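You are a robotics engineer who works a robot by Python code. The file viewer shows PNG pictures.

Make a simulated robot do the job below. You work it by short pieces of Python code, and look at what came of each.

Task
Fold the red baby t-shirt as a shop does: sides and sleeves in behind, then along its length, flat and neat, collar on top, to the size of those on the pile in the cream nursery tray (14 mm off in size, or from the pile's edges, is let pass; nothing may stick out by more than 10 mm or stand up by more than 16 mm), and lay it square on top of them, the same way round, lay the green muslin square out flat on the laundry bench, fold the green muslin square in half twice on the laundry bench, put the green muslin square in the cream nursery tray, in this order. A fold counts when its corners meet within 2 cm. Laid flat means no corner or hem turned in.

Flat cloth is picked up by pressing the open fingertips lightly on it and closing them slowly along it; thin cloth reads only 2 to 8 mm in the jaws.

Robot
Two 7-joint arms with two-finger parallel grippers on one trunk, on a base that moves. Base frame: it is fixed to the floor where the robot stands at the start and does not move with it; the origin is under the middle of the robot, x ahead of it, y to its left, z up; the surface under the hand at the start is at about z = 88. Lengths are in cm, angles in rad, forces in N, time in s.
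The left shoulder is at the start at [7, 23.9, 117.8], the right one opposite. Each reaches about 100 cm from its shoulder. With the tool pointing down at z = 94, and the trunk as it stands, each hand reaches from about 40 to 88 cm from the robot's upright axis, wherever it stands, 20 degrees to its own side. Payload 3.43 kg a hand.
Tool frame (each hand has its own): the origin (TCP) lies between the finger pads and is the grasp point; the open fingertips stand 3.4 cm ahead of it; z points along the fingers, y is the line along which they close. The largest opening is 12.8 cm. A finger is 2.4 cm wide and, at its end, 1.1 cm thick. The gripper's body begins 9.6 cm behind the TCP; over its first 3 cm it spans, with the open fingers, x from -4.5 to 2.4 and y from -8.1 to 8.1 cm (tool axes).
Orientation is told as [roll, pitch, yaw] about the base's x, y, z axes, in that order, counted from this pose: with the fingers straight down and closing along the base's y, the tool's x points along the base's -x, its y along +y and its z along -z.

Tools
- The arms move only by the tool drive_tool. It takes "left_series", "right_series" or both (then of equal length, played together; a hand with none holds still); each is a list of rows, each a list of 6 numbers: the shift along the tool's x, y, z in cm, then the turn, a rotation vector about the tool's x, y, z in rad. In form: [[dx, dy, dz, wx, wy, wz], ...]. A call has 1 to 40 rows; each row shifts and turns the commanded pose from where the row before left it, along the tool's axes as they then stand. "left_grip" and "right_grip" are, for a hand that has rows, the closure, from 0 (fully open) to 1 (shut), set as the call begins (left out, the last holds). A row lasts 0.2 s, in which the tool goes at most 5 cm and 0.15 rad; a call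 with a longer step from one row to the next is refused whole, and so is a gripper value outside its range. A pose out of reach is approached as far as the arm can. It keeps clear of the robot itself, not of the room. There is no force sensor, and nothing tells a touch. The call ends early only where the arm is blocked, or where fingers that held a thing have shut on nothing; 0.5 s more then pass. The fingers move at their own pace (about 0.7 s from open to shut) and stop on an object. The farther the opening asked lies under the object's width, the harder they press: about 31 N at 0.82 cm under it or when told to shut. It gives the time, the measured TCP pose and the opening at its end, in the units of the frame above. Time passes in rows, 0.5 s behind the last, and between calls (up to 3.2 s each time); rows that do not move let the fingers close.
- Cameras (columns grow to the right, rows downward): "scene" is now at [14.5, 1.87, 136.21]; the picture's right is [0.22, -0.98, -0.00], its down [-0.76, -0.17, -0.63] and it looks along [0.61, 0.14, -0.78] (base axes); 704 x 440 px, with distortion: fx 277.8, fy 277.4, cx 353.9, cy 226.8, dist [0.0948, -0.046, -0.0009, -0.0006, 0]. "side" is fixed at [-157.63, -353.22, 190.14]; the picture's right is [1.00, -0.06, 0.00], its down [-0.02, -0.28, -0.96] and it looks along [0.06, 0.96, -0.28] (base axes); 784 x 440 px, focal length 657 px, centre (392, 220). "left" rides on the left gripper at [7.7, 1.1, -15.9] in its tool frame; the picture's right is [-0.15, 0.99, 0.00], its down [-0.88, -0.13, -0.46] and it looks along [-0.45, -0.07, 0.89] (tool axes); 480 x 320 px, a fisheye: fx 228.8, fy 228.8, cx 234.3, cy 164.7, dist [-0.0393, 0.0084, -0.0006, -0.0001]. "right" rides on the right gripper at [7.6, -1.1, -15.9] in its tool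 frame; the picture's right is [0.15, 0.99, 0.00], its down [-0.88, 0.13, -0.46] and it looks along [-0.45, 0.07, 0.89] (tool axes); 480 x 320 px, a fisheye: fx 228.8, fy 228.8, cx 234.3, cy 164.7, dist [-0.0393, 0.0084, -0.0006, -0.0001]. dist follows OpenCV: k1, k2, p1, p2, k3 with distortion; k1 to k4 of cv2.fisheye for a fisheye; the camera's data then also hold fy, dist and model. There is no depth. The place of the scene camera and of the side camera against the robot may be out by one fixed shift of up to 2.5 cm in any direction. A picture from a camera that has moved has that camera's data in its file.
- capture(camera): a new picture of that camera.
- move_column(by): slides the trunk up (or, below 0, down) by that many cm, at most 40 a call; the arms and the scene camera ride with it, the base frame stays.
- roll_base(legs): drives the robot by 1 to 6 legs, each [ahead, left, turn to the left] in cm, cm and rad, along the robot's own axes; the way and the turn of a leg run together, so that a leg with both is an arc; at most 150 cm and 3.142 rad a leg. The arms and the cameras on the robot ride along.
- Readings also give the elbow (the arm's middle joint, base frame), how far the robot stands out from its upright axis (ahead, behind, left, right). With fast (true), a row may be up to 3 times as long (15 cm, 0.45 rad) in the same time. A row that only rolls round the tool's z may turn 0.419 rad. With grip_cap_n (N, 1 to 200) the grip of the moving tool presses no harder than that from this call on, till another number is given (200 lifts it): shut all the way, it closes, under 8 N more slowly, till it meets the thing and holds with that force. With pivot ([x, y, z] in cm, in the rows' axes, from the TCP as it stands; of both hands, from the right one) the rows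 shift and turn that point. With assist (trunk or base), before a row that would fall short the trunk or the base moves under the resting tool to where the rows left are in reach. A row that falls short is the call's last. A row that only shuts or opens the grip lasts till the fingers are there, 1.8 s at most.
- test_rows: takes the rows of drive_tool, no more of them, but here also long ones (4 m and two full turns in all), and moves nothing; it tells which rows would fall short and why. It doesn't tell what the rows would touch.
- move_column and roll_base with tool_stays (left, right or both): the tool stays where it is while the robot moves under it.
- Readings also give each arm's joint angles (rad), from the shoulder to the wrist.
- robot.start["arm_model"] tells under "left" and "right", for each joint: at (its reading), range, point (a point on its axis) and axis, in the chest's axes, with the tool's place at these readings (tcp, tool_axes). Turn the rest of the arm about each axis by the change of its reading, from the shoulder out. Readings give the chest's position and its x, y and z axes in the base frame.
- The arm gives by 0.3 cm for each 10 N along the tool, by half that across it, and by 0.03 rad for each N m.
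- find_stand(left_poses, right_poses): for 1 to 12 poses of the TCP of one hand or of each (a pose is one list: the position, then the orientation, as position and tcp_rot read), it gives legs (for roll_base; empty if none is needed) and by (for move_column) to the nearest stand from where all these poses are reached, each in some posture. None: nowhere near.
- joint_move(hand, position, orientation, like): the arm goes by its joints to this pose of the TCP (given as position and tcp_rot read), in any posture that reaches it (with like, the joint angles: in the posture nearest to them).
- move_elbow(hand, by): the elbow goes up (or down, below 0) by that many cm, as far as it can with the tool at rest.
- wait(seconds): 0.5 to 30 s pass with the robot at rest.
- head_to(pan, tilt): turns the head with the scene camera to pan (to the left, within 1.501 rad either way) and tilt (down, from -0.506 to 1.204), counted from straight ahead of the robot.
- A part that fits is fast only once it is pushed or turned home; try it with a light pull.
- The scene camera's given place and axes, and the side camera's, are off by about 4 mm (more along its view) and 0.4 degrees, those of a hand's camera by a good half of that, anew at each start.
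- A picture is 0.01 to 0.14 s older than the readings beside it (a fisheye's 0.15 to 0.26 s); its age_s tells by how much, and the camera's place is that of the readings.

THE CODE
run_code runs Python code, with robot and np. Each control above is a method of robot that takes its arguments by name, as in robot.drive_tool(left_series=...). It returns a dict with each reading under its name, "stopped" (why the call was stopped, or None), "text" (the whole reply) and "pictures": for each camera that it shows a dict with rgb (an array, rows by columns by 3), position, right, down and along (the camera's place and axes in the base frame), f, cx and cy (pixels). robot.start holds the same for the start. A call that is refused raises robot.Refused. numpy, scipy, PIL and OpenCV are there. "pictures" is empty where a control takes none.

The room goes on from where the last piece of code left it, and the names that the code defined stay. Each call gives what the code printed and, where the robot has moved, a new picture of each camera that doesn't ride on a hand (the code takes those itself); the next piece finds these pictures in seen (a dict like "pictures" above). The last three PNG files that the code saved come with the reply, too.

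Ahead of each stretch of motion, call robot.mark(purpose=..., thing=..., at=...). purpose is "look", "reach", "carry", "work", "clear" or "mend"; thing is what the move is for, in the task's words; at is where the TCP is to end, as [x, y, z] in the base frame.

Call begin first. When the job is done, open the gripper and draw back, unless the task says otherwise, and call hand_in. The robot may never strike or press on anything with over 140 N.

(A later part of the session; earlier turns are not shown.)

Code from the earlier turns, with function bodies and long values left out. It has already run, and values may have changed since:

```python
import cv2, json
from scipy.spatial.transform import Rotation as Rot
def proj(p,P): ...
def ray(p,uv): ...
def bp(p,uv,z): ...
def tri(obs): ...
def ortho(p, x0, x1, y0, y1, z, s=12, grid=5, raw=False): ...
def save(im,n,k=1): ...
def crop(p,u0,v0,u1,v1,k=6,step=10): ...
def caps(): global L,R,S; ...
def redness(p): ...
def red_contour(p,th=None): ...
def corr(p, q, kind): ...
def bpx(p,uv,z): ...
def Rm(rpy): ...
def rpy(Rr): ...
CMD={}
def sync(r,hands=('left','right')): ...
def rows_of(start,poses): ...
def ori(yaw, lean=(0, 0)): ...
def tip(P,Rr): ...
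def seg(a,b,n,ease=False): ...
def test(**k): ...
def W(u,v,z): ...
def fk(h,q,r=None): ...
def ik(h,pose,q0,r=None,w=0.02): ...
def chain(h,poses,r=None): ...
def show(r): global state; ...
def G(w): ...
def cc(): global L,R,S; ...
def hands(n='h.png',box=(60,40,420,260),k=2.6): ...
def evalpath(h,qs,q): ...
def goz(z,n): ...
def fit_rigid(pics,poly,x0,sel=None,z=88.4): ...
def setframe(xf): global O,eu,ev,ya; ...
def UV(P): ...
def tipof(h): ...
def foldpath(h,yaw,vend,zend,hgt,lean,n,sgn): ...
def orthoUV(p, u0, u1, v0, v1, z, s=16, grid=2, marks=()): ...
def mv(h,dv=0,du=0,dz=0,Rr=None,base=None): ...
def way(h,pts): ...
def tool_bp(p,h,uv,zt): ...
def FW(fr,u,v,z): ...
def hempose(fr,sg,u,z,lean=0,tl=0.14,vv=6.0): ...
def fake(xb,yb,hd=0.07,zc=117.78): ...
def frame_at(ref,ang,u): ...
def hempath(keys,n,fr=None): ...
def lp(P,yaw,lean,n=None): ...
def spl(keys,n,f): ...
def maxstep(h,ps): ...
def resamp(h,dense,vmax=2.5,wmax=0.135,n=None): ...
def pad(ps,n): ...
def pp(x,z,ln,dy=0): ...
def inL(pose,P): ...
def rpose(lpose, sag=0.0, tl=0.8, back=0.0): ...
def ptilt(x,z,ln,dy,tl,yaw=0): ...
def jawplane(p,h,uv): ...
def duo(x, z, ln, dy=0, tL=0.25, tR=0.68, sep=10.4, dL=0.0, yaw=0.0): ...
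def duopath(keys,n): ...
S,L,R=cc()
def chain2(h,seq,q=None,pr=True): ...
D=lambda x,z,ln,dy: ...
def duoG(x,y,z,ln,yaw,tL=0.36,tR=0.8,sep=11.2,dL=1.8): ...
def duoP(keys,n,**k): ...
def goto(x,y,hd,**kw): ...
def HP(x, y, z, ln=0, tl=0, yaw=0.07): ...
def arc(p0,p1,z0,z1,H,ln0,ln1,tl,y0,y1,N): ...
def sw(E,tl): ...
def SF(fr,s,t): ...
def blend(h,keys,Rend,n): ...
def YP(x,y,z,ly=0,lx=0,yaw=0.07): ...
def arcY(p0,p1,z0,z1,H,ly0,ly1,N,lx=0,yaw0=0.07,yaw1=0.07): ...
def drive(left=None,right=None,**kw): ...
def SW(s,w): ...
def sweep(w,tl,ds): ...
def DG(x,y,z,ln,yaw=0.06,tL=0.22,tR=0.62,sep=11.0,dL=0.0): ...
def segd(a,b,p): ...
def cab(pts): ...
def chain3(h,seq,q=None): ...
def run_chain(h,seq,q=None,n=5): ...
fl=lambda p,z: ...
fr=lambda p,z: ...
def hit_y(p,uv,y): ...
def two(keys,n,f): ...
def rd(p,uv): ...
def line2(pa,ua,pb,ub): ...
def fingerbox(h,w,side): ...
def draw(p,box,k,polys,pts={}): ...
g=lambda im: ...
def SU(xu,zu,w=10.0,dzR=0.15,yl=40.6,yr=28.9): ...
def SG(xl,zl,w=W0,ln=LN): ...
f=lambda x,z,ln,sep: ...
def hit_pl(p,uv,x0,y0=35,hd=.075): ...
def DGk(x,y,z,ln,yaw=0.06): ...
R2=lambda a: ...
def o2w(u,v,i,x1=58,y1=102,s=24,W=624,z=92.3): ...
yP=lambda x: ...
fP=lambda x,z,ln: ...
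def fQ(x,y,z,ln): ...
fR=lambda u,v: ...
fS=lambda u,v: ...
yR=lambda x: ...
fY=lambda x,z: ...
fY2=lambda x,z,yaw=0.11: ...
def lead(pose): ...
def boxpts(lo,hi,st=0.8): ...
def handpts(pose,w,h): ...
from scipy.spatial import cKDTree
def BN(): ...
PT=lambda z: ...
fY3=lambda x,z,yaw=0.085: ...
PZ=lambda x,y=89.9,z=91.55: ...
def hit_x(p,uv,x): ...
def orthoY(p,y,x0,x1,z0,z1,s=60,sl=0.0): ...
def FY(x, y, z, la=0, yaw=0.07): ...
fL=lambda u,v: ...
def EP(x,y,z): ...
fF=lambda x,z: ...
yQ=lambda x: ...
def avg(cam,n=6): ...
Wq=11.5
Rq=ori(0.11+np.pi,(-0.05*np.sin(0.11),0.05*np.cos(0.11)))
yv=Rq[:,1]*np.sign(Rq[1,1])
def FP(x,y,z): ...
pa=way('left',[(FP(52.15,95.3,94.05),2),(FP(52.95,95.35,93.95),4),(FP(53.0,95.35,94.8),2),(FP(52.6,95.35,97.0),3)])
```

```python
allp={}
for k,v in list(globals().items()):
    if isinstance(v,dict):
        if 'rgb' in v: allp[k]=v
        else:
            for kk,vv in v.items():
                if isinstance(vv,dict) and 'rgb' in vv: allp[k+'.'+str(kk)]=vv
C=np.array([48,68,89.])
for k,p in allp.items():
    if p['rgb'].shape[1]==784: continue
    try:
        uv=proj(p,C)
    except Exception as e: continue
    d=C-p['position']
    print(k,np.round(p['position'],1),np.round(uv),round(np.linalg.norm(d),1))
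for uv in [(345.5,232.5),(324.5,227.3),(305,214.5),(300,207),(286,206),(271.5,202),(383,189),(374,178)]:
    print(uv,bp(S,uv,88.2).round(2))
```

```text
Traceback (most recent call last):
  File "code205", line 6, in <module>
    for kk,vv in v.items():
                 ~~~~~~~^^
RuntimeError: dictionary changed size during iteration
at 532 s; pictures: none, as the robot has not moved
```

```python
def _allp():
    o={}
    for k,v in list(globals().items()):
        if isinstance(v,dict) and k!='allp':
            if 'rgb' in v: o[k]=v
            else:
                for kk,vv in list(v.items()):
                    if isinstance(vv,dict) and 'rgb' in vv: o[k+'.'+str(kk)]=vv
    return o
allp=_allp()
Cm=np.array([48,68,89.])
for k,p in allp.items():
    if p['rgb'].shape[1]==784: continue
    try:
        uv=proj(p,Cm)
    except Exception as e: continue
    d=Cm-p['position']
    if 0<uv[1]<230: print(k,np.round(p['position'],1),np.round(uv),round(np.linalg.norm(d),1))
for uv in [(345.5,232.5),(324.5,227.3),(305,214.5),(300,207),(286,206),(271.5,202),(383,189),(374,178)]:
    print(uv,bp(S,uv,88.2).round(2))
```

```text
7  38.2 136.2] [278. 203.] 67.7
v.pics.L0 [ 44.4   5.6 136.2] [446.  75.] 78.3
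v.pics.L1 [ 39.3  44.  136.3] [344.  96.] 53.7
v.pics.R0 [ 39.  -39.4 130.9] [484. 172.] 115.6
v.pics.R1 [ 36.9  -1.3 130.9] [440. 177.] 81.8
v.S1c [  8.7  38.9 135.2] [282. 195.] 67.3
v.L1c [ 39.2  44.1 136.3] [343.  97.] 53.7
v.R1c [ 37.   -1.5 130.9] [441. 177.] 81.9
v.S0c [ 13.6   2.6 135.2] [107. 187.] 87.1
v.L2 [ 48.2  58.6 118.5] [304.  74.] 30.9
v.S2 [  8.8  39.  135.2] [282. 195.] 67.2
v.Rb [ 48.9  64.1 116.3] [249.  23.] 27.6
v.PILE.S [-12.4  53.4 135.3] [426. 159.] 77.5
v.PILE.L [ 15.6  54.1 125.1] [77. 49.] 50.5
v.PK0.S [  3.9  40.2 135.3] [298. 182.] 69.7
v.PK1.S [-12.3  32.6 135.4] [294. 139.] 83.9
v.PK1.L [13.4 26.6 94.5] [216. 195.] 54.2
v.PK1.R [21.2 10.5 94.7] [200. 153.] 63.7
v.PK2.S [-12.3  32.6 135.3] [294. 139.] 83.8
v.PK2.L [20.9 27.4 92.9] [223. 218.] 49.0
v.PK2.R [28.7 11.  93.3] [201. 179.] 60.3
v.PK3.S [-12.3  32.6 135.4] [294. 139.] 83.9
v.PK3.L [19.7 27.6 91.5] [214. 216.] 49.4
v.PK3.R [27.4 10.9 92. ] [195. 176.] 60.8
v.HANG.S [-12.2  32.7 135.3] [294. 139.] 83.8
v.HANG.L [ 32.7  30.1 124.1] [182. 195.] 53.8
v.HANG.R [ 37.1  10.8 118.4] [173. 153.] 65.3
v.PILE2.S [ 12.7  36.  135.4] [330. 191.] 66.5
v.ON1.S [ 13.   36.  135.4] [329. 192.] 66.4
v.ON2.S [ 12.9  35.9 135.3] [329. 191.] 66.4
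v.ON2.L [ 37.   90.2 116.6] [ 95. 155.] 37.1
v.ON3.S [ 13.   35.9 135.3] [329. 191.] 66.3
v.ON3.L [ 45.4  89.7 111.8] [ 62. 105.] 31.6
v.ON3.R [ 55.7  59.7 110.6] [260.   4.] 24.4
v.ON4.S [ 12.9  35.9 135.4] [329. 192.] 66.5
v.ON4.L [ 33.1  90.  112.9] [ 94. 190.] 35.8
v.ON4.R [ 55.7  59.7 110.7] [260.   4.] 24.5
v.ON5.S [ 12.9  35.9 135.4] [329. 192.] 66.5
v.ON5.L [ 32.1  90.  112.9] [ 96. 195.] 36.1
v.ON5.R [ 55.7  59.7 110.7] [260.   4.] 24.4
v.ON6.S [ 12.9  35.9 135.4] [329. 192.] 66.5
v.ON6.L [ 31.4  89.9 112.9] [ 98. 199.] 36.4
v.ON6.R [ 55.7  59.7 110.7] [260.   4.] 24.4
v.ON7.S [ 12.8  35.9 135.3] [329. 191.] 66.4
v.ON7.L [ 31.4  89.9 112.9] [ 98. 200.] 36.4
v.ON7.R [ 57.   70.1 100.6] [477.  15.] 14.8
v.ON8.S [ 12.9  35.9 135.4] [329. 191.] 66.4
v.ON8.L [ 31.6  89.5 117.2] [108. 183.] 39.1
v.ON8.R [ 50.1  56.6 107.4] [254.  33.] 21.7
v.ON9.S [ 12.9  35.9 135.4] [329. 192.] 66.4
v.ON9.L [ 45.4  89.8 111.9] [ 64. 110.] 31.7
v.ON9.R [ 50.   56.6 107.4] [253.  33.] 21.7
v.ON10.S [ 13.   35.9 135.4] [329. 192.] 66.4
v.ON10.L [ 43.2  89.5 111.8] [ 68. 124.] 31.7
v.ON10.R [ 50.1  56.6 107.4] [253.  33.] 21.7
v.ON11.S [ 12.9  36.  135.3] [329. 191.] 66.4
v.ON11.L [ 43.2  89.5 111.8] [ 68. 124.] 31.7
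v.ON12.S [ 12.9  36.  135.3] [329. 191.] 66.4
v.ON12.L [ 43.2  89.5 111.8] [ 68. 123.] 31.7
v.ON13.S [ 12.9  35.9 135.3] [329. 191.] 66.4
v.ON13.L [ 38.   89.3 118.8] [104. 142.] 38.0
v.ON13.R [ 50.2  57.9 111.8] [245.  15.] 25.0
v.ON14.S [ 13.   35.9 135.4] [329. 192.] 66.4
v.ON14.L [ 66.2  90.3 114.8] [377. 119.] 38.7
v.ON14.R [ 50.2  57.9 111.8] [245.  14.] 25.0
v.L13 [ 38.   89.3 118.8] [104. 142.] 38.0
v.ON15.S [ 13.   35.9 135.3] [329. 191.] 66.3
v.ON15.R [ 50.2  57.9 111.8] [246.  15.] 25.0
v.ON16.S [ 13.   35.9 135.3] [329. 191.] 66.3
v.ON16.L [ 55.1  89.3 117.1] [379. 117.] 36.0
v.ON16.R [ 50.2  57.9 111.8] [246.  15.] 25.0
v.ON17.S [ 12.9  35.9 135.4] [329. 192.] 66.4
v.ON17.L [ 53.2  89.1 113.3] [395. 112.] 32.6
v.ON17.R [ 50.2  57.9 111.8] [245.  14.] 25.1
v.ON18.S [ 12.9  35.9 135.4] [329. 192.] 66.4
v.ON18.L [ 55.5  89.4 113.2] [394. 127.] 33.2
v.ON18.R [ 50.2  57.9 111.8] [246.  14.] 25.1
v.ON19.S [ 12.9  35.9 135.4] [329. 192.] 66.4
v.ON19.L [ 56.2  89.5 117.4] [378. 123.] 36.6
v.ON19.R [ 50.2  57.9 111.8] [246.  14.] 25.0
v.ON20.S [ 13.   35.9 135.3] [329. 191.] 66.4
v.ON20.L [ 60.8  89.7 116.7] [366. 152.] 37.4
v.ON20.R [ 50.2  57.9 111.8] [245.  15.] 25.1
v.allp.seen.scene [ 14.1  35.6 136.4] [325. 199.] 66.7
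L [ 60.8  89.7 116.7] [366. 152.] 37.4
R [ 50.2  57.9 111.8] [245.  15.] 25.1
S0 [  3.9  40.2 135.3] [298. 182.] 69.7
S [ 13.   35.9 135.3] [329. 191.] 66.4
S1 [  9.7  38.2 136.2] [278. 203.] 67.7
L1 [ 39.3  44.  136.3] [344.  96.] 53.7
R1 [ 36.9  -1.3 130.9] [440. 177.] 81.8
pics.S0 [ 14.5   1.9 136.2] [104. 196.] 87.9
pics.S1 [  9.7  38.2 136.2] [278. 203.] 67.7
pics.L0 [ 44.4   5.6 136.2] [446.  75.] 78.3
pics.L1 [ 39.3  44.  136.3] [344.  96.] 53.7
pics.R0 [ 39.  -39.4 130.9] [484. 172.] 115.6
pics.R1 [ 36.9  -1.3 130.9] [440. 177.] 81.8
S1c [  8.7  38.9 135.2] [282. 195.] 67.3
L1c [ 39.2  44.1 136.3] [343.  97.] 53.7
R1c [ 37.   -1.5 130.9] [441. 177.] 81.9
S0c [ 13.6   2.6 135.2] [107. 187.] 87.1
L2 [ 48.2  58.6 118.5] [304.  74.] 30.9
S2 [  8.8  39.  135.2] [282. 195.] 67.2
Rb [ 48.9  64.1 116.3] [249.  23.] 27.6
PILE.S [-12.4  53.4 135.3] [426. 159.] 77.5
PILE.L [ 15.6  54.1 125.1] [77. 49.] 50.5
PK0.S [  3.9  40.2 135.3] [298. 182.] 69.7
PK1.S [-12.3  32.6 135.4] [294. 139.] 83.9
PK1.L [13.4 26.6 94.5] [216. 195.] 54.2
PK1.R [21.2 10.5 94.7] [200. 153.] 63.7
PK2.S [-12.3  32.6 135.3] [294. 139.] 83.8
PK2.L [20.9 27.4 92.9] [223. 218.] 49.0
PK2.R [28.7 11.  93.3] [201. 179.] 60.3
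PK3.S [-12.3  32.6 135.4] [294. 139.] 83.9
PK3.L [19.7 27.6 91.5] [214. 216.] 49.4
PK3.R [27.4 10.9 92. ] [195. 176.] 60.8
HANG.S [-12.2  32.7 135.3] [294. 139.] 83.8
HANG.L [ 32.7  30.1 124.1] [182. 195.] 53.8
HANG.R [ 37.1  10.8 118.4] [173. 153.] 65.3
PILE2.S [ 12.7  36.  135.4] [330. 191.] 66.5
ON1.S [ 13.   36.  135.4] [329. 192.] 66.4
ON2.S [ 12.9  35.9 135.3] [329. 191.] 66.4
ON2.L [ 37.   90.2 116.6] [ 95. 155.] 37.1
ON3.S [ 13.   35.9 135.3] [329. 191.] 66.3
ON3.L [ 45.4  89.7 111.8] [ 62. 105.] 31.6
ON3.R [ 55.7  59.7 110.6] [260.   4.] 24.4
ON4.S [ 12.9  35.9 135.4] [329. 192.] 66.5
ON4.L [ 33.1  90.  112.9] [ 94. 190.] 35.8
ON4.R [ 55.7  59.7 110.7] [260.   4.] 24.5
ON5.S [ 12.9  35.9 135.4] [329. 192.] 66.5
ON5.L [ 32.1  90.  112.9] [ 96. 195.] 36.1
ON5.R [ 55.7  59.7 110.7] [260.   4.] 24.4
ON6.S [ 12.9  35.9 135.4] [329. 192.] 66.5
ON6.L [ 31.4  89.9 112.9] [ 98. 199.] 36.4
ON6.R [ 55.7  59.7 110.7] [260.   4.] 24.4
ON7.S [ 12.8  35.9 135.3] [329. 191.] 66.4
ON7.L [ 31.4  89.9 112.9] [ 98. 200.] 36.4
ON7.R [ 57.   70.1 100.6] [477.  15.] 14.8
ON8.S [ 12.9  35.9 135.4] [329. 191.] 66.4
ON8.L [ 31.6  89.5 117.2] [108. 183.] 39.1
ON8.R [ 50.1  56.6 107.4] [254.  33.] 21.7
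ON9.S [ 12.9  35.9 135.4] [329. 192.] 66.4
ON9.L [ 45.4  89.8 111.9] [ 64. 110.] 31.7
ON9.R [ 50.   56.6 107.4] [253.  33.] 21.7
ON10.S [ 13.   35.9 135.4] [329. 192.] 66.4
ON10.L [ 43.2  89.5 111.8] [ 68. 124.] 31.7
ON10.R [ 50.1  56.6 107.4] [253.  33.] 21.7
ON11.S [ 12.9  36.  135.3] [329. 191.] 66.4
ON11.L [ 43.2  89.5 111.8] [ 68. 124.] 31.7
ON12.S [ 12.9  36.  135.3] [329. 191.] 66.4
ON12.L [ 43.2  89.5 111.8] [ 68. 123.] 31.7
ON13.S [ 12.9  35.9 135.3] [329. 191.] 66.4
ON13.L [ 38.   89.3 118.8] [104. 142.] 38.0
ON13.R [ 50.2  57.9 111.8] [245.  15.] 25.0
ON14.S [ 13.   35.9 135.4] [329. 192.] 66.4
ON14.L [ 66.2  90.3 114.8] [377. 119.] 38.7
ON14.R [ 50.2  57.9 111.8] [245.  14.] 25.0
L13 [ 38.   89.3 118.8] [104. 142.] 38.0
ON15.S [ 13.   35.9 135.3] [329. 191.] 66.3
ON15.R [ 50.2  57.9 111.8] [246.  15.] 25.0
ON16.S [ 13.   35.9 135.3] [329. 191.] 66.3
ON16.L [ 55.1  89.3 117.1] [379. 117.] 36.0
ON16.R [ 50.2  57.9 111.8] [246.  15.] 25.0
ON17.S [ 12.9  35.9 135.4] [329. 192.] 66.4
ON17.L [ 53.2  89.1 113.3] [395. 112.] 32.6
ON17.R [ 50.2  57.9 111.8] [245.  14.] 25.1
ON18.S [ 12.9  35.9 135.4] [329. 192.] 66.4
ON18.L [ 55.5  89.4 113.2] [394. 127.] 33.2
ON18.R [ 50.2  57.9 111.8] [246.  14.] 25.1
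ON19.S [ 12.9  35.9 135.4] [329. 192.] 66.4
ON19.L [ 56.2  89.5 117.4] [378. 123.] 36.6
ON19.R [ 50.2  57.9 111.8] [246.  14.] 25.0
ON20.S [ 13.   35.9 135.3] [329. 191.] 66.4
ON20.L [ 60.8  89.7 116.7] [366. 152.] 37.4
ON20.R [ 50.2  57.9 111.8] [245.  15.] 25.1
vv [ 14.1  35.6 136.4] [325. 199.] 66.7
(345.5, 232.5) [[41.01 57.95 88.2 ]]
(324.5, 227.3) [[39.5  62.46 88.2 ]]
(305, 214.5) [[39.78 68.28 88.2 ]]
(300, 207) [[40.81 70.71 88.2 ]]
(286, 206) [[39.18 73.47 88.2 ]]
(271.5, 202) [[38.15 77.   88.2 ]]
(383, 189) [[56.9  58.48 88.2 ]]
(374, 178) [[58.91 62.38 88.2 ]]
at 532 s; pictures: none, as the robot has not moved
```

```python
ims=[]
for k in ['S','L2','L1c','ON13.L','ON14.L','ON19.L']:
    im=g(ortho(allp[k],34,63,54,83,89.0,s=20,grid=5));cv2.putText(im,k,(230,570),0,.7,(255,0,0),2);ims.append(im)
save(np.vstack([np.hstack(ims[:3]),np.hstack(ims[3:])]),'a.png')
del v
```

```text
at 532 s; pictures: a.png
```

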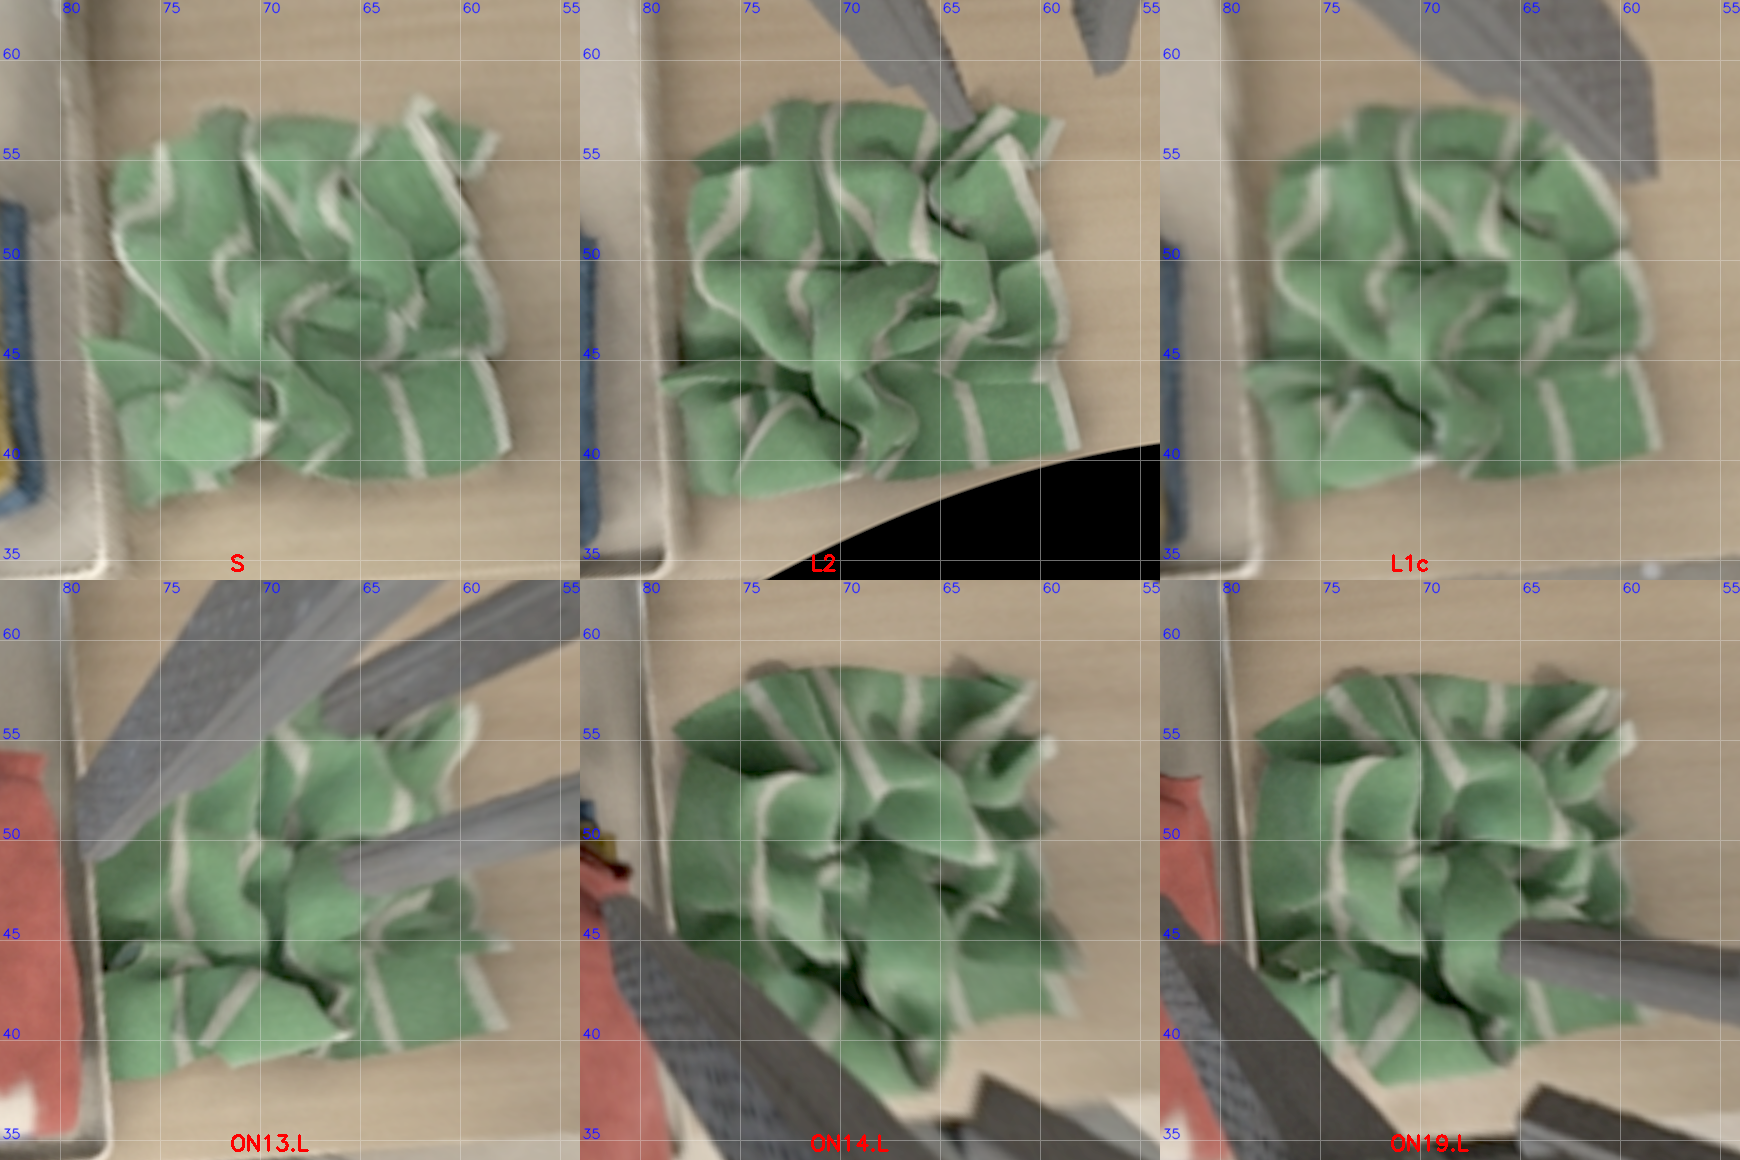

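```python
def HM(x,y,z,ln=0,tl=0,yaw=0.07):
    # mirrored HP: camera on the +y side, closing along heading yaw; ln>0 leans toward robot; tl>0 tilts body toward +y
    B=ori(yaw-np.pi/2,(-ln*np.cos(yaw),-ln*np.sin(yaw)))
    return tip([x,y,z],B@Rot.from_rotvec([0,-tl,0]).as_matrix())
print(HM(0,0,0,0,0.2)[1].round(2),HP(0,0,0,0,0.2)[1].round(2))
def chk(b):
    print('base',b)
    sl=[CMD['left'],FY(40,86,102,0,0.4),HM(38.5,76,89),HM(50,70,108,.4),HM(69,70,119,.95),HM(55,69,104,.5),HM(39,68,88),HM(54,69,103,.2),HM(69,70,89,.5),HP(62,70,100),YP(62,71,88),YP(63,55,103),YP(64,41,89,.3,.1),YP(64,41,88),YP(62,96,106,-.6,.2),YP(63,83,89,-.1,.1)]
    sr=[CMD['right'],HP(41.5,59.5,89),HP(52,45,108,.4),HP(71,42,119,.95),HP(57,41,104,.5),HP(41,40,88),HP(56,41,103,.2),HP(71,42,89,.5)]
    for h,s in (('left',sl),('right',sr)):
        o=run_chain(h,[(P,b) for P in s])
        for P,(q,e,pts) in zip(s,o): print(h[0],(P[0]+3.4*P[1][:,2]).round(0),q.round(2),round(e,2),'elb',pts[3].round(0),'wr',pts[5].round(0))
chk(BN());chk((-4,56,0.07,117.8))
```

```text
[[-0.07  1.    0.01]
 [ 0.98  0.07 -0.2 ]
 [-0.2   0.   -0.98]] [[ 0.07 -1.    0.01]
 [-0.98 -0.07 -0.2 ]
 [ 0.2   0.   -0.98]]
base (1.47, 28.11, 0.399, 117.8)
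l [53. 89. 97.] [ 1.91  0.69 -2.05  1.23 -1.19  1.42  0.15] 0.0 elb [ 20.  89. 128.] wr [ 53.  90. 124.]
l [ 40.  86. 102.] [ 2.16  0.96 -2.11  1.76 -1.26  1.47  0.7 ] 0.0 elb [  7.  93. 131.] wr [ 40.  86. 129.]
l [38. 76. 89.] [ 2.03  0.87 -2.26  2.05 -1.44  1.16  2.29] 0.0 elb [ 12.  92. 129.] wr [ 39.  76. 116.]
l [ 50.  70. 108.] [ 2.25  0.77 -2.06  2.03 -1.44  1.12  2.44] 0.0 elb [ 12.  89. 137.] wr [ 40.  69. 133.]
l [ 69.  70. 119.] [ 2.16  0.63 -1.97  1.78 -1.92  0.82  2.64] 0.0 elb [ 18.  86. 137.] wr [ 47.  68. 135.]
l [ 55.  69. 104.] [ 2.15  0.71 -2.08  2.01 -1.64  0.99  2.57] 0.0 elb [ 16.  88. 135.] wr [ 42.  68. 128.]
l [39. 68. 88.] [ 1.99  0.72 -2.23  2.14 -1.48  1.1   2.54] 0.0 elb [ 18.  89. 130.] wr [ 39.  68. 115.]
l [ 54.  69. 103.] [ 2.11  0.6  -2.05  1.78 -1.3   1.19  2.31] 0.0 elb [ 20.  86. 136.] wr [ 49.  69. 129.]
l [69. 70. 89.] [ 1.81  0.46 -2.12  1.54 -1.73  0.78  2.45] 0.0 elb [ 28.  83. 126.] wr [ 56.  69. 113.]
l [ 62.  70. 100.] [ 0.8  -0.38  0.79  1.9  -2.84  1.92  2.98] 30.14 elb [32. 52. 91.] wr [ 39.  81. 107.]
l [62. 71. 88.] [ 1.49 -0.11 -0.39  0.05 -2.76  1.81  2.94] 6.97 elb [ 40.  64. 118.] wr [ 72.  74. 114.]
l [ 63.  55. 103.] [ 1.71 -0.34 -0.24  0.05 -2.84  1.99  2.98] 8.52 elb [ 41.  54. 127.] wr [ 74.  57. 130.]
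l [64. 41. 89.] [ 1.46 -0.38 -0.13  0.05 -2.62  1.76  2.98] 10.84 elb [ 42.  53. 117.] wr [ 75.  54. 112.]
l [64. 41. 88.] [ 1.67 -0.38 -2.55  0.4  -0.36  1.54  2.98] 11.28 elb [ 42.  52. 119.] wr [ 75.  47. 113.]
l [ 62.  96. 106.] [ 1.75  0.05 -2.55  0.05 -1.08  1.57  2.76] 6.92 elb [ 38.  70. 123.] wr [ 67.  85. 130.]
l [63. 83. 89.] [ 1.56  0.03 -2.55  0.05 -0.66  1.61  2.82] 5.87 elb [ 38.  69. 115.] wr [ 69.  84. 116.]
r [ 47.  75. 100.] [ 1.59  0.05 -1.48  1.53  1.48 -1.05  0.27] 0.0 elb [ 56.  27. 119.] wr [ 49.  59. 122.]
r [42. 60. 89.] [ 1.64 -0.02 -1.7   1.68  1.63 -1.43  0.45] 0.0 elb [ 55.  29. 121.] wr [ 41.  60. 116.]
r [ 52.  45. 108.] [ 2.01  0.32 -1.63  2.06  1.63 -1.63  0.48] 0.0 elb [ 56.  14. 136.] wr [ 42.  44. 133.]
r [ 71.  42. 119.] [ 2.13  0.45 -1.8   1.98  1.12 -1.63  0.24] 0.0 elb [ 55.   7. 139.] wr [ 49.  40. 135.]
r [ 57.  41. 104.] [ 1.97  0.43 -1.74  2.17  1.43 -1.6   0.47] 0.0 elb [ 57.  10. 133.] wr [ 44.  40. 128.]
r [41. 40. 88.] [ 1.66  0.38 -1.76  2.26  1.54 -1.4   0.63] 0.0 elb [ 60.  13. 121.] wr [ 41.  40. 115.]
r [ 56.  41. 103.] [ 1.9   0.48 -1.66  2.    1.67 -1.56  0.26] 0.0 elb [ 58.   8. 131.] wr [ 51.  41. 129.]
r [71. 42. 89.] [ 1.69  0.47 -1.89  1.83  1.11 -1.37  0.21] 0.0 elb [ 60.   9. 122.] wr [ 58.  41. 113.]
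base (-4, 56, 0.07, 117.8)
l [53. 89. 97.] [ 2.05  0.82 -2.1   1.8  -1.26  1.31  0.9 ] 0.0 elb [ 28. 112. 131.] wr [ 53.  90. 124.]
l [ 40.  86. 102.] [ 2.27  0.91 -2.12  2.22 -1.22  1.36  1.49] 0.0 elb [ 22. 114. 135.] wr [ 40.  86. 129.]
l [38. 76. 89.] [ 2.26  0.4  -2.55  2.29 -1.33  0.71  2.98] 0.95 elb [ 33.  98. 141.] wr [ 40.  76. 116.]
l [ 50.  70. 108.] [ 2.68  0.19 -2.52  2.16 -1.17  0.63  2.98] 0.0 elb [ 22.  88. 155.] wr [ 40.  69. 133.]
l [ 69.  70. 119.] [ 2.6   0.15 -2.55  1.78 -1.48  0.6   2.98] 3.19 elb [ 25.  87. 153.] wr [ 50.  69. 138.]
l [ 55.  69. 104.] [ 2.55  0.14 -2.55  2.05 -1.26  0.59  2.98] 1.96 elb [ 27.  86. 152.] wr [ 44.  68. 129.]
l [39. 68. 88.] [ 2.27  0.11 -2.55  2.2  -1.13  0.55  2.98] 1.27 elb [ 35.  86. 144.] wr [ 41.  68. 115.]
l [ 54.  69. 103.] [ 2.43  0.22 -2.44  1.91 -1.    0.81  2.73] 0.0 elb [ 30.  90. 148.] wr [ 49.  69. 129.]
l [69. 70. 89.] [ 2.07  0.13 -2.55  1.63 -1.53  0.6   2.98] 1.47 elb [ 40.  87. 136.] wr [ 58.  69. 114.]
l [ 62.  70. 100.] [ 2.08  0.27 -2.2   1.44  2.16 -1.22  2.47] 0.0 elb [ 38.  92. 137.] wr [ 62.  70. 127.]
l [62. 71. 88.] [ 1.83  0.33 -2.09  1.47  1.88 -1.18  1.01] 0.0 elb [ 41.  95. 127.] wr [ 62.  71. 115.]
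l [ 63.  55. 103.] [ 1.96  0.02 -1.93  1.16  2.08 -1.43  1.03] 0.0 elb [ 42.  81. 133.] wr [ 63.  55. 130.]
l [64. 41. 89.] [ 1.73 -0.09 -1.96  1.18  1.91 -0.96  1.2 ] 0.0 elb [ 44.  77. 124.] wr [ 61.  49. 115.]
l [64. 41. 88.] [ 1.68 -0.35 -2.    0.71  2.   -1.36  0.99] 0.0 elb [ 42.  66. 121.] wr [ 64.  41. 115.]
l [ 62.  96. 106.] [ 2.23  0.46 -2.37  1.65  1.62 -1.47  0.89] 0.0 elb [ 33. 100. 140.] wr [ 58.  81. 128.]
l [63. 83. 89.] [ 1.92  0.49 -2.21  1.57  1.76 -1.14  0.96] 0.0 elb [ 37. 101. 129.] wr [ 60.  80. 116.]
r [ 47.  75. 100.] [ 1.54  0.3  -1.41  1.84  1.66 -1.11 -0.04] 0.0 elb [ 47.  26. 117.] wr [ 49.  59. 122.]
r [42. 60. 89.] [ 1.64  0.29 -1.7   2.06  1.58 -1.44  0.2 ] 0.0 elb [ 47.  26. 120.] wr [ 41.  60. 116.]
r [ 52.  45. 108.] [ 1.95  0.68 -1.58  2.2   1.55 -1.56 -0.05] 0.0 elb [ 39.  11. 131.] wr [ 42.  44. 133.]
r [ 71.  42. 119.] [ 1.96  0.73 -1.61  1.98  1.01 -1.37 -0.26] 0.0 elb [ 38.   9. 131.] wr [ 49.  40. 135.]
r [ 57.  41. 104.] [ 1.88  0.79 -1.65  2.2   1.33 -1.47 -0.14] 0.0 elb [ 38.   7. 128.] wr [ 44.  40. 128.]
r [41. 40. 88.] [ 1.65  0.8  -1.77  2.33  1.52 -1.43 -0.04] 0.0 elb [ 39.   7. 120.] wr [ 41.  40. 115.]
r [ 56.  41. 103.] [ 1.86  0.73 -1.64  1.98  1.64 -1.54 -0.32] 0.0 elb [ 39.   9. 128.] wr [ 51.  41. 129.]
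r [71. 42. 89.] [ 1.6   0.65 -1.77  1.76  1.09 -1.19 -0.33] 0.0 elb [ 42.  12. 119.] wr [ 58.  41. 113.]
at 532 s; pictures: none, as the robot has not moved
```

```python
def chk(b,v=False):
    b0=BN();print('base',b)
    sl=[(CMD['left'],b0),(FY(42,84,102,0,-0.3),b0),(HP(38.5,76,100),b0)]+[(P,b) for P in [HP(38.5,76,100),HP(38.5,76,89),HP(50,66,108,.4),HP(69,63,119,.95),HP(55,62,104,.5),HP(39,61,88),HP(54,62,103,.2),HP(69,63,89,.5),FY(62,63,100),FY(62,63,88),FY(63,48,103),FY(64,34,89,-.1),FY(64,34,88),tip([62,96,106],ori(.07+np.pi,(-.15,-.6))),FY(63,83,89,-.1)]]
    sr=[(CMD['right'],b0),(HP(41.5,59.5,100,0,-.1),b0)]+[(P,b) for P in [HP(41.5,59.5,100,0,-.1),HP(41.5,59.5,89,0,-.1),HP(52,41,108,.4),HP(71,35,119,.95),HP(57,34,104,.5),HP(41,33,88),HP(56,34,103,.2),HP(71,35,89,.5)]]
    for h,s in (('left',sl),('right',sr)):
        o=run_chain(h,s)
        for (P,_),(q,e,pts) in zip(s,o):
            if v or e>.05: print(h[0],(P[0]+3.4*P[1][:,2]).round(0),q.round(2),round(e,2),'elb',pts[3].round(0),'wr',pts[5].round(0),'cab',round(cab(pts),1))
        E=np.array([pts[3] for q,e,pts in o]);print(h,'elbow max',E.max(0).round(0),'cab',round(min(cab(pts) for q,e,pts in o),1))
for b in [(-6,42,.15,117.8),(-4,42,.07,117.8),(-6,38,.25,117.8)]: chk(b,b[1]==42 and b[0]==-4)
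```

```text
base (-6, 42, 0.15, 117.8)
left elbow max [ 40. 103. 137.] cab 5.2
right elbow max [ 56.  27. 132.] cab 40.8
base (-4, 42, 0.07, 117.8)
l [53. 89. 97.] [ 1.91  0.69 -2.05  1.23 -1.19  1.42  0.15] 0.0 elb [ 20.  89. 128.] wr [ 53.  90. 124.] cab 9.5
l [ 42.  84. 102.] [ 2.1   0.92 -2.04  1.75 -1.27  1.49  0.04] 0.0 elb [  9.  92. 131.] wr [ 42.  84. 129.] cab 12.2
l [ 38.  76. 100.] [ 2.04  0.94 -1.94  2.02 -1.31  1.47 -0.88] 0.0 elb [  9.  93. 129.] wr [ 38.  76. 127.] cab 16.9
l [ 38.  76. 100.] [ 2.12  1.06 -1.97  2.26 -1.31  1.48 -0.44] 0.0 elb [ 19. 104. 129.] wr [ 38.  76. 127.] cab 8.1
l [38. 76. 89.] [ 1.92  1.06 -2.07  2.29 -1.57  1.32 -0.38] 0.0 elb [ 21. 104. 124.] wr [ 38.  76. 116.] cab 6.9
l [ 50.  66. 108.] [ 2.17  0.79 -1.86  2.21 -1.54  1.37 -0.17] 0.0 elb [ 27.  96. 136.] wr [ 40.  65. 133.] cab 6.4
l [ 69.  63. 119.] [ 2.14  0.62 -1.86  1.95 -2.07  1.23 -0.11] 0.0 elb [ 31.  91. 137.] wr [ 47.  61. 135.] cab 8.0
l [ 55.  62. 104.] [ 2.06  0.66 -1.9   2.17 -1.76  1.3  -0.04] 0.0 elb [ 31.  93. 134.] wr [ 42.  61. 128.] cab 6.5
l [39. 61. 88.] [ 1.83  0.66 -1.99  2.3  -1.58  1.24  0.03] 0.0 elb [ 34.  93. 126.] wr [ 39.  61. 115.] cab 6.5
l [ 54.  62. 103.] [ 2.03  0.63 -1.86  1.95 -1.42  1.37 -0.29] 0.0 elb [ 33.  91. 133.] wr [ 49.  62. 129.] cab 7.7
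l [69. 63. 89.] [ 1.75  0.54 -1.99  1.73 -1.98  1.07 -0.22] 0.0 elb [ 38.  88. 124.] wr [ 56.  62. 113.] cab 11.0
l [ 62.  63. 100.] [ 1.87  0.49 -1.83  1.47 -1.29  1.49  0.93] 0.0 elb [ 38.  87. 129.] wr [ 62.  63. 127.] cab 12.9
l [62. 63. 88.] [ 1.72  0.49 -1.9   1.5  -1.42  1.33  0.97] 0.0 elb [ 39.  87. 123.] wr [ 62.  63. 115.] cab 12.9
l [ 63.  48. 103.] [ 1.88  0.19 -1.78  1.28 -1.23  1.53  1.05] 0.0 elb [ 42.  74. 130.] wr [ 63.  48. 130.] cab 25.4
l [64. 34. 89.] [ 1.7  -0.1  -1.87  1.13 -1.41  1.31  1.21] 0.0 elb [ 44.  62. 122.] wr [ 61.  34. 116.] cab 35.6
l [64. 34. 88.] [ 1.65 -0.13 -1.85  0.99 -1.34  1.38  1.09] 0.0 elb [ 44.  61. 121.] wr [ 64.  34. 115.] cab 36.5
l [ 62.  96. 106.] [ 2.12  0.75 -2.2   1.55 -1.75  1.58  0.69] 0.0 elb [ 28.  96. 134.] wr [ 58.  81. 128.] cab 4.6
l [63. 83. 89.] [ 1.81  0.8  -2.03  1.48 -1.44  1.23  0.64] 0.0 elb [ 31.  97. 124.] wr [ 60.  83. 116.] cab 2.5
left elbow max [ 44. 104. 137.] cab 2.5
r [ 47.  75. 100.] [ 1.59  0.05 -1.48  1.53  1.48 -1.05  0.27] 0.0 elb [ 56.  27. 119.] wr [ 49.  59. 122.] cab 40.8
r [ 42.  60. 100.] [ 1.78  0.05 -1.56  1.74  1.74 -1.46  0.45] 0.0 elb [ 56.  26. 127.] wr [ 42.  57. 127.] cab 42.9
r [ 42.  60. 100.] [ 1.76  0.04 -1.53  1.78  1.75 -1.48  0.17] 0.0 elb [ 47.  23. 126.] wr [ 42.  57. 127.] cab 42.9
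r [42. 60. 89.] [ 1.61  0.03 -1.67  1.8   1.57 -1.37  0.2 ] 0.0 elb [ 47.  24. 119.] wr [ 42.  57. 116.] cab 42.9
r [ 52.  41. 108.] [ 1.96  0.43 -1.59  2.08  1.55 -1.55  0.08] 0.0 elb [ 43.   6. 133.] wr [ 42.  40. 133.] cab 59.4
r [ 71.  35. 119.] [ 1.99  0.57 -1.67  1.92  1.02 -1.38 -0.14] 0.0 elb [ 41.   1. 133.] wr [ 49.  33. 135.] cab 66.7
r [ 57.  34. 104.] [ 1.9   0.61 -1.69  2.15  1.34 -1.47 -0.01] 0.0 elb [ 41.  -1. 130.] wr [ 44.  33. 128.] cab 66.7
r [41. 33. 88.] [ 1.66  0.6  -1.78  2.27  1.53 -1.4   0.09] 0.0 elb [ 43.  -0. 121.] wr [ 41.  33. 115.] cab 66.6
r [ 56.  34. 103.] [ 1.87  0.57 -1.65  1.93  1.64 -1.51 -0.22] 0.0 elb [ 42.   1. 129.] wr [ 51.  34. 129.] cab 66.7
r [71. 35. 89.] [ 1.63  0.5  -1.8   1.7   1.1  -1.21 -0.24] 0.0 elb [ 45.   4. 120.] wr [ 58.  34. 113.] cab 66.7
right elbow max [ 56.  27. 133.] cab 40.8
base (-6, 38, 0.25, 117.8)
left elbow max [ 37. 100. 136.] cab 9.3
right elbow max [ 56.  27. 133.] cab 40.8
at 532 s; pictures: none, as the robot has not moved
```

```python
BT=(-5,36,0.28)
def pre(P,b1,b0=None):
    b0=b0 or BN();Rz=Rot.from_rotvec([0,0,b0[2]-b1[2]]).as_matrix()
    return (Rz@(P[0]-[b1[0],b1[1],0])+[b0[0],b0[1],0],Rz@P[1])
PL=pre(HP(38.3,75.8,99),BT);PR=pre(HP(41.2,59.6,99,0,-.14),BT)
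tl_=PL[0]+3.4*PL[1][:,2];tr_=PR[0]+3.4*PR[1][:,2];print(tl_,tr_)
pl=blend('left',[[49.5,86,101.5,.25],[43.5,79,102,.65],[*tl_,1]],PL[1],14)
pr=blend('right',[[45.5,67,101.5,.25],[43.5,59.5,101,.62],[*tr_,1]],PR[1],14)
def hh(pl,pr,wl=4,wr=4): return np.round([cKDTree(handpts(a,wl,'left')).query(handpts(b,wr,'right'))[0].min() for a,b in zip(pl,pr)],1)
print(hh(pl,pr));print(np.round([ (101+.07*(p[:,0]-49)-p[:,1]).min() for p in [handpts(a,11,'left') for a in pl]],1))
t=test(left=pl,right=pr)
```

```text
[39.739 72.769 99.   ] [44.541 57.028 99.   ]
[10.5 11.6 12.2 12.7 13.  13.1 13.2 12.6 11.2  9.8  8.4  7.   5.7  4.6]
[ 3.6  3.8  4.2  4.7  5.6  6.8  8.4 10.2 12.2 14.2 16.2 18.2 20.1 22.1]
every row is in reach
at 532 s; pictures: scene, side
```

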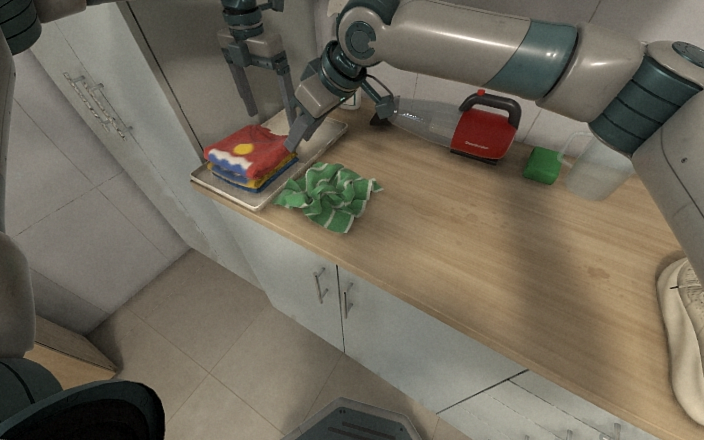

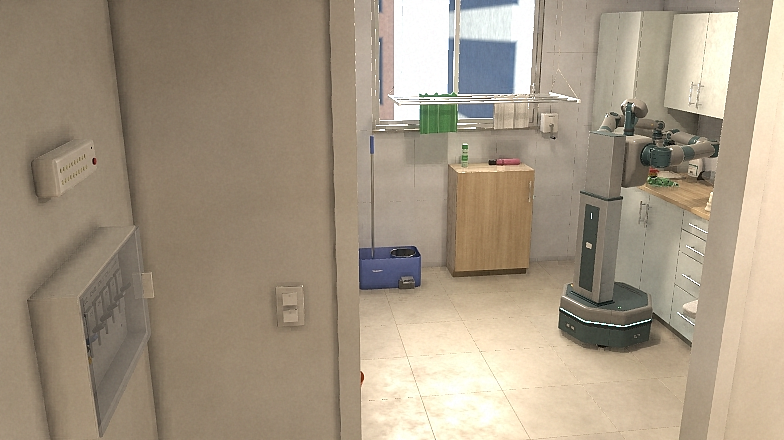

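```python
robot.mark(purpose='reach',thing='green muslin square',at=HP(38.3,75.8,99)[0].round(1).tolist())
drive(left=pl,right=pr,lw=3.4,rw=3.4,grip_cap_n=200)
cc();L['rgb']=avg('left');M0=dict(S=S,L=L,R=R)
goto(*BT)
cc();S['rgb']=avg('scene');L['rgb']=avg('left');R['rgb']=avg('right');M1=dict(S=S,L=L,R=R)
save(np.vstack([np.hstack([g(M0['L']['rgb']),g(M0['R']['rgb'])]),np.hstack([g(L['rgb']),g(R['rgb'])])]),'h.png',2)
```

```text
t 535.6 stop=None
 left tip [39.74 72.7  99.01] err [-0.01 -0.06  0.01] rerr 0.005 w 3.44 q [ 2.03  0.88 -1.94  2.05 -1.32  1.43 -0.67] elb [11.7, 91.7, 130.2]
 right tip [44.49 57.02 99.01] err [-0.05  0.02  0.01] rerr 0.006 w 3.40 q [ 1.75  0.15 -1.56  1.8   1.71 -1.43  0.28] elb [57.3, 21.7, 125.7]
t 537.5 stop=None
 left tip [38.46 75.58 99.  ] err [0. 0. 0.] rerr 0.000 w 3.44 q [ 2.03  0.88 -1.94  2.05 -1.32  1.43 -0.67] elb [12.9, 97.9, 130.1]
 right tip [41.34 59.53 99.01] err [0. 0. 0.] rerr 0.000 w 3.40 q [ 1.75  0.15 -1.56  1.8   1.71 -1.43  0.28] elb [49.7, 22.9, 125.7]
[-5.14, 35.72, 0.278]
at 538 s; pictures: scene, side, h.png
```

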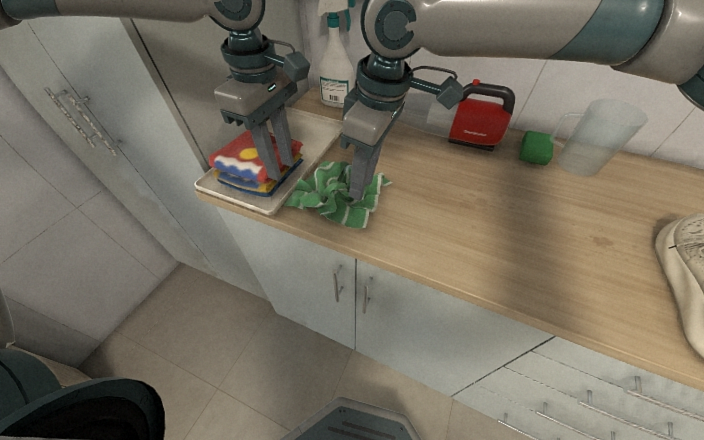

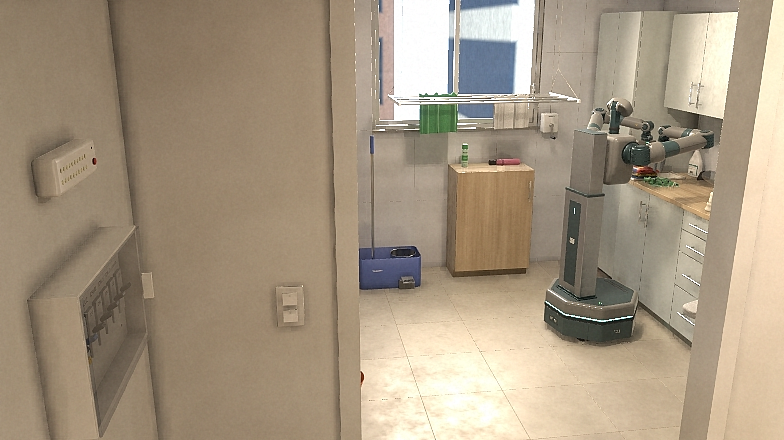

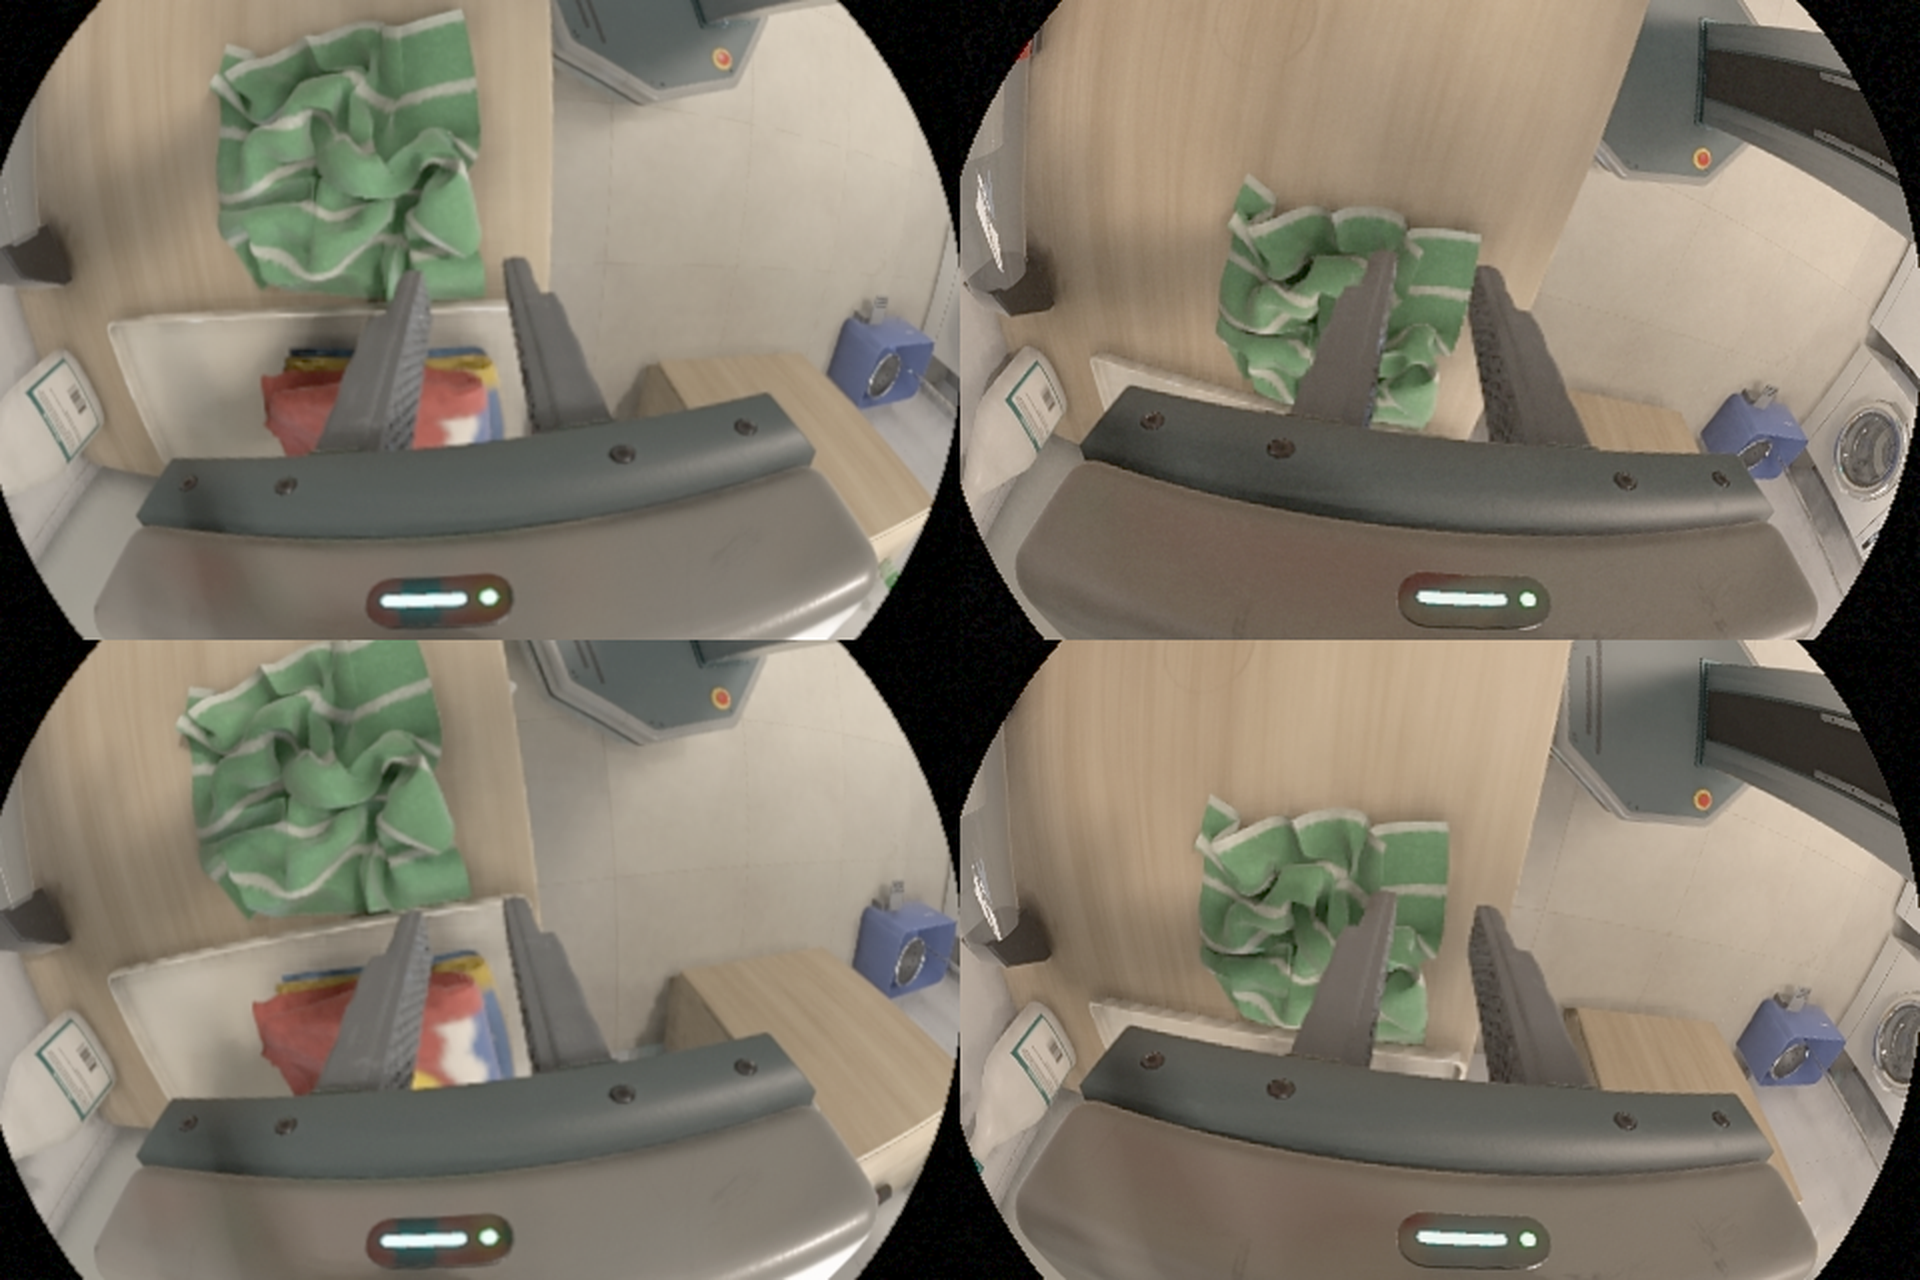

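```python
save(np.hstack([g(crop(M0['L'],200,110,275,225,9,5)),g(crop(L,200,110,275,225,9,5))]),'a.png')
ims=[]
for p in (M0['L'],L,M0['R'],R):
    ims.append(g(ortho(p,34,48,55,81,88.3,s=32,grid=1)))
save(np.vstack([np.hstack(ims[:2]),np.hstack(ims[2:])]),'b.png')
print(L['position'],M0['L']['position'],R['position'],M0['R']['position'])
```

```text
[ 37.73   67.867 118.372] [ 39.915  64.948 118.382] [ 43.415  49.485 117.125] [ 47.773  47.318 117.145]
at 538 s; pictures: a.png, b.png
```

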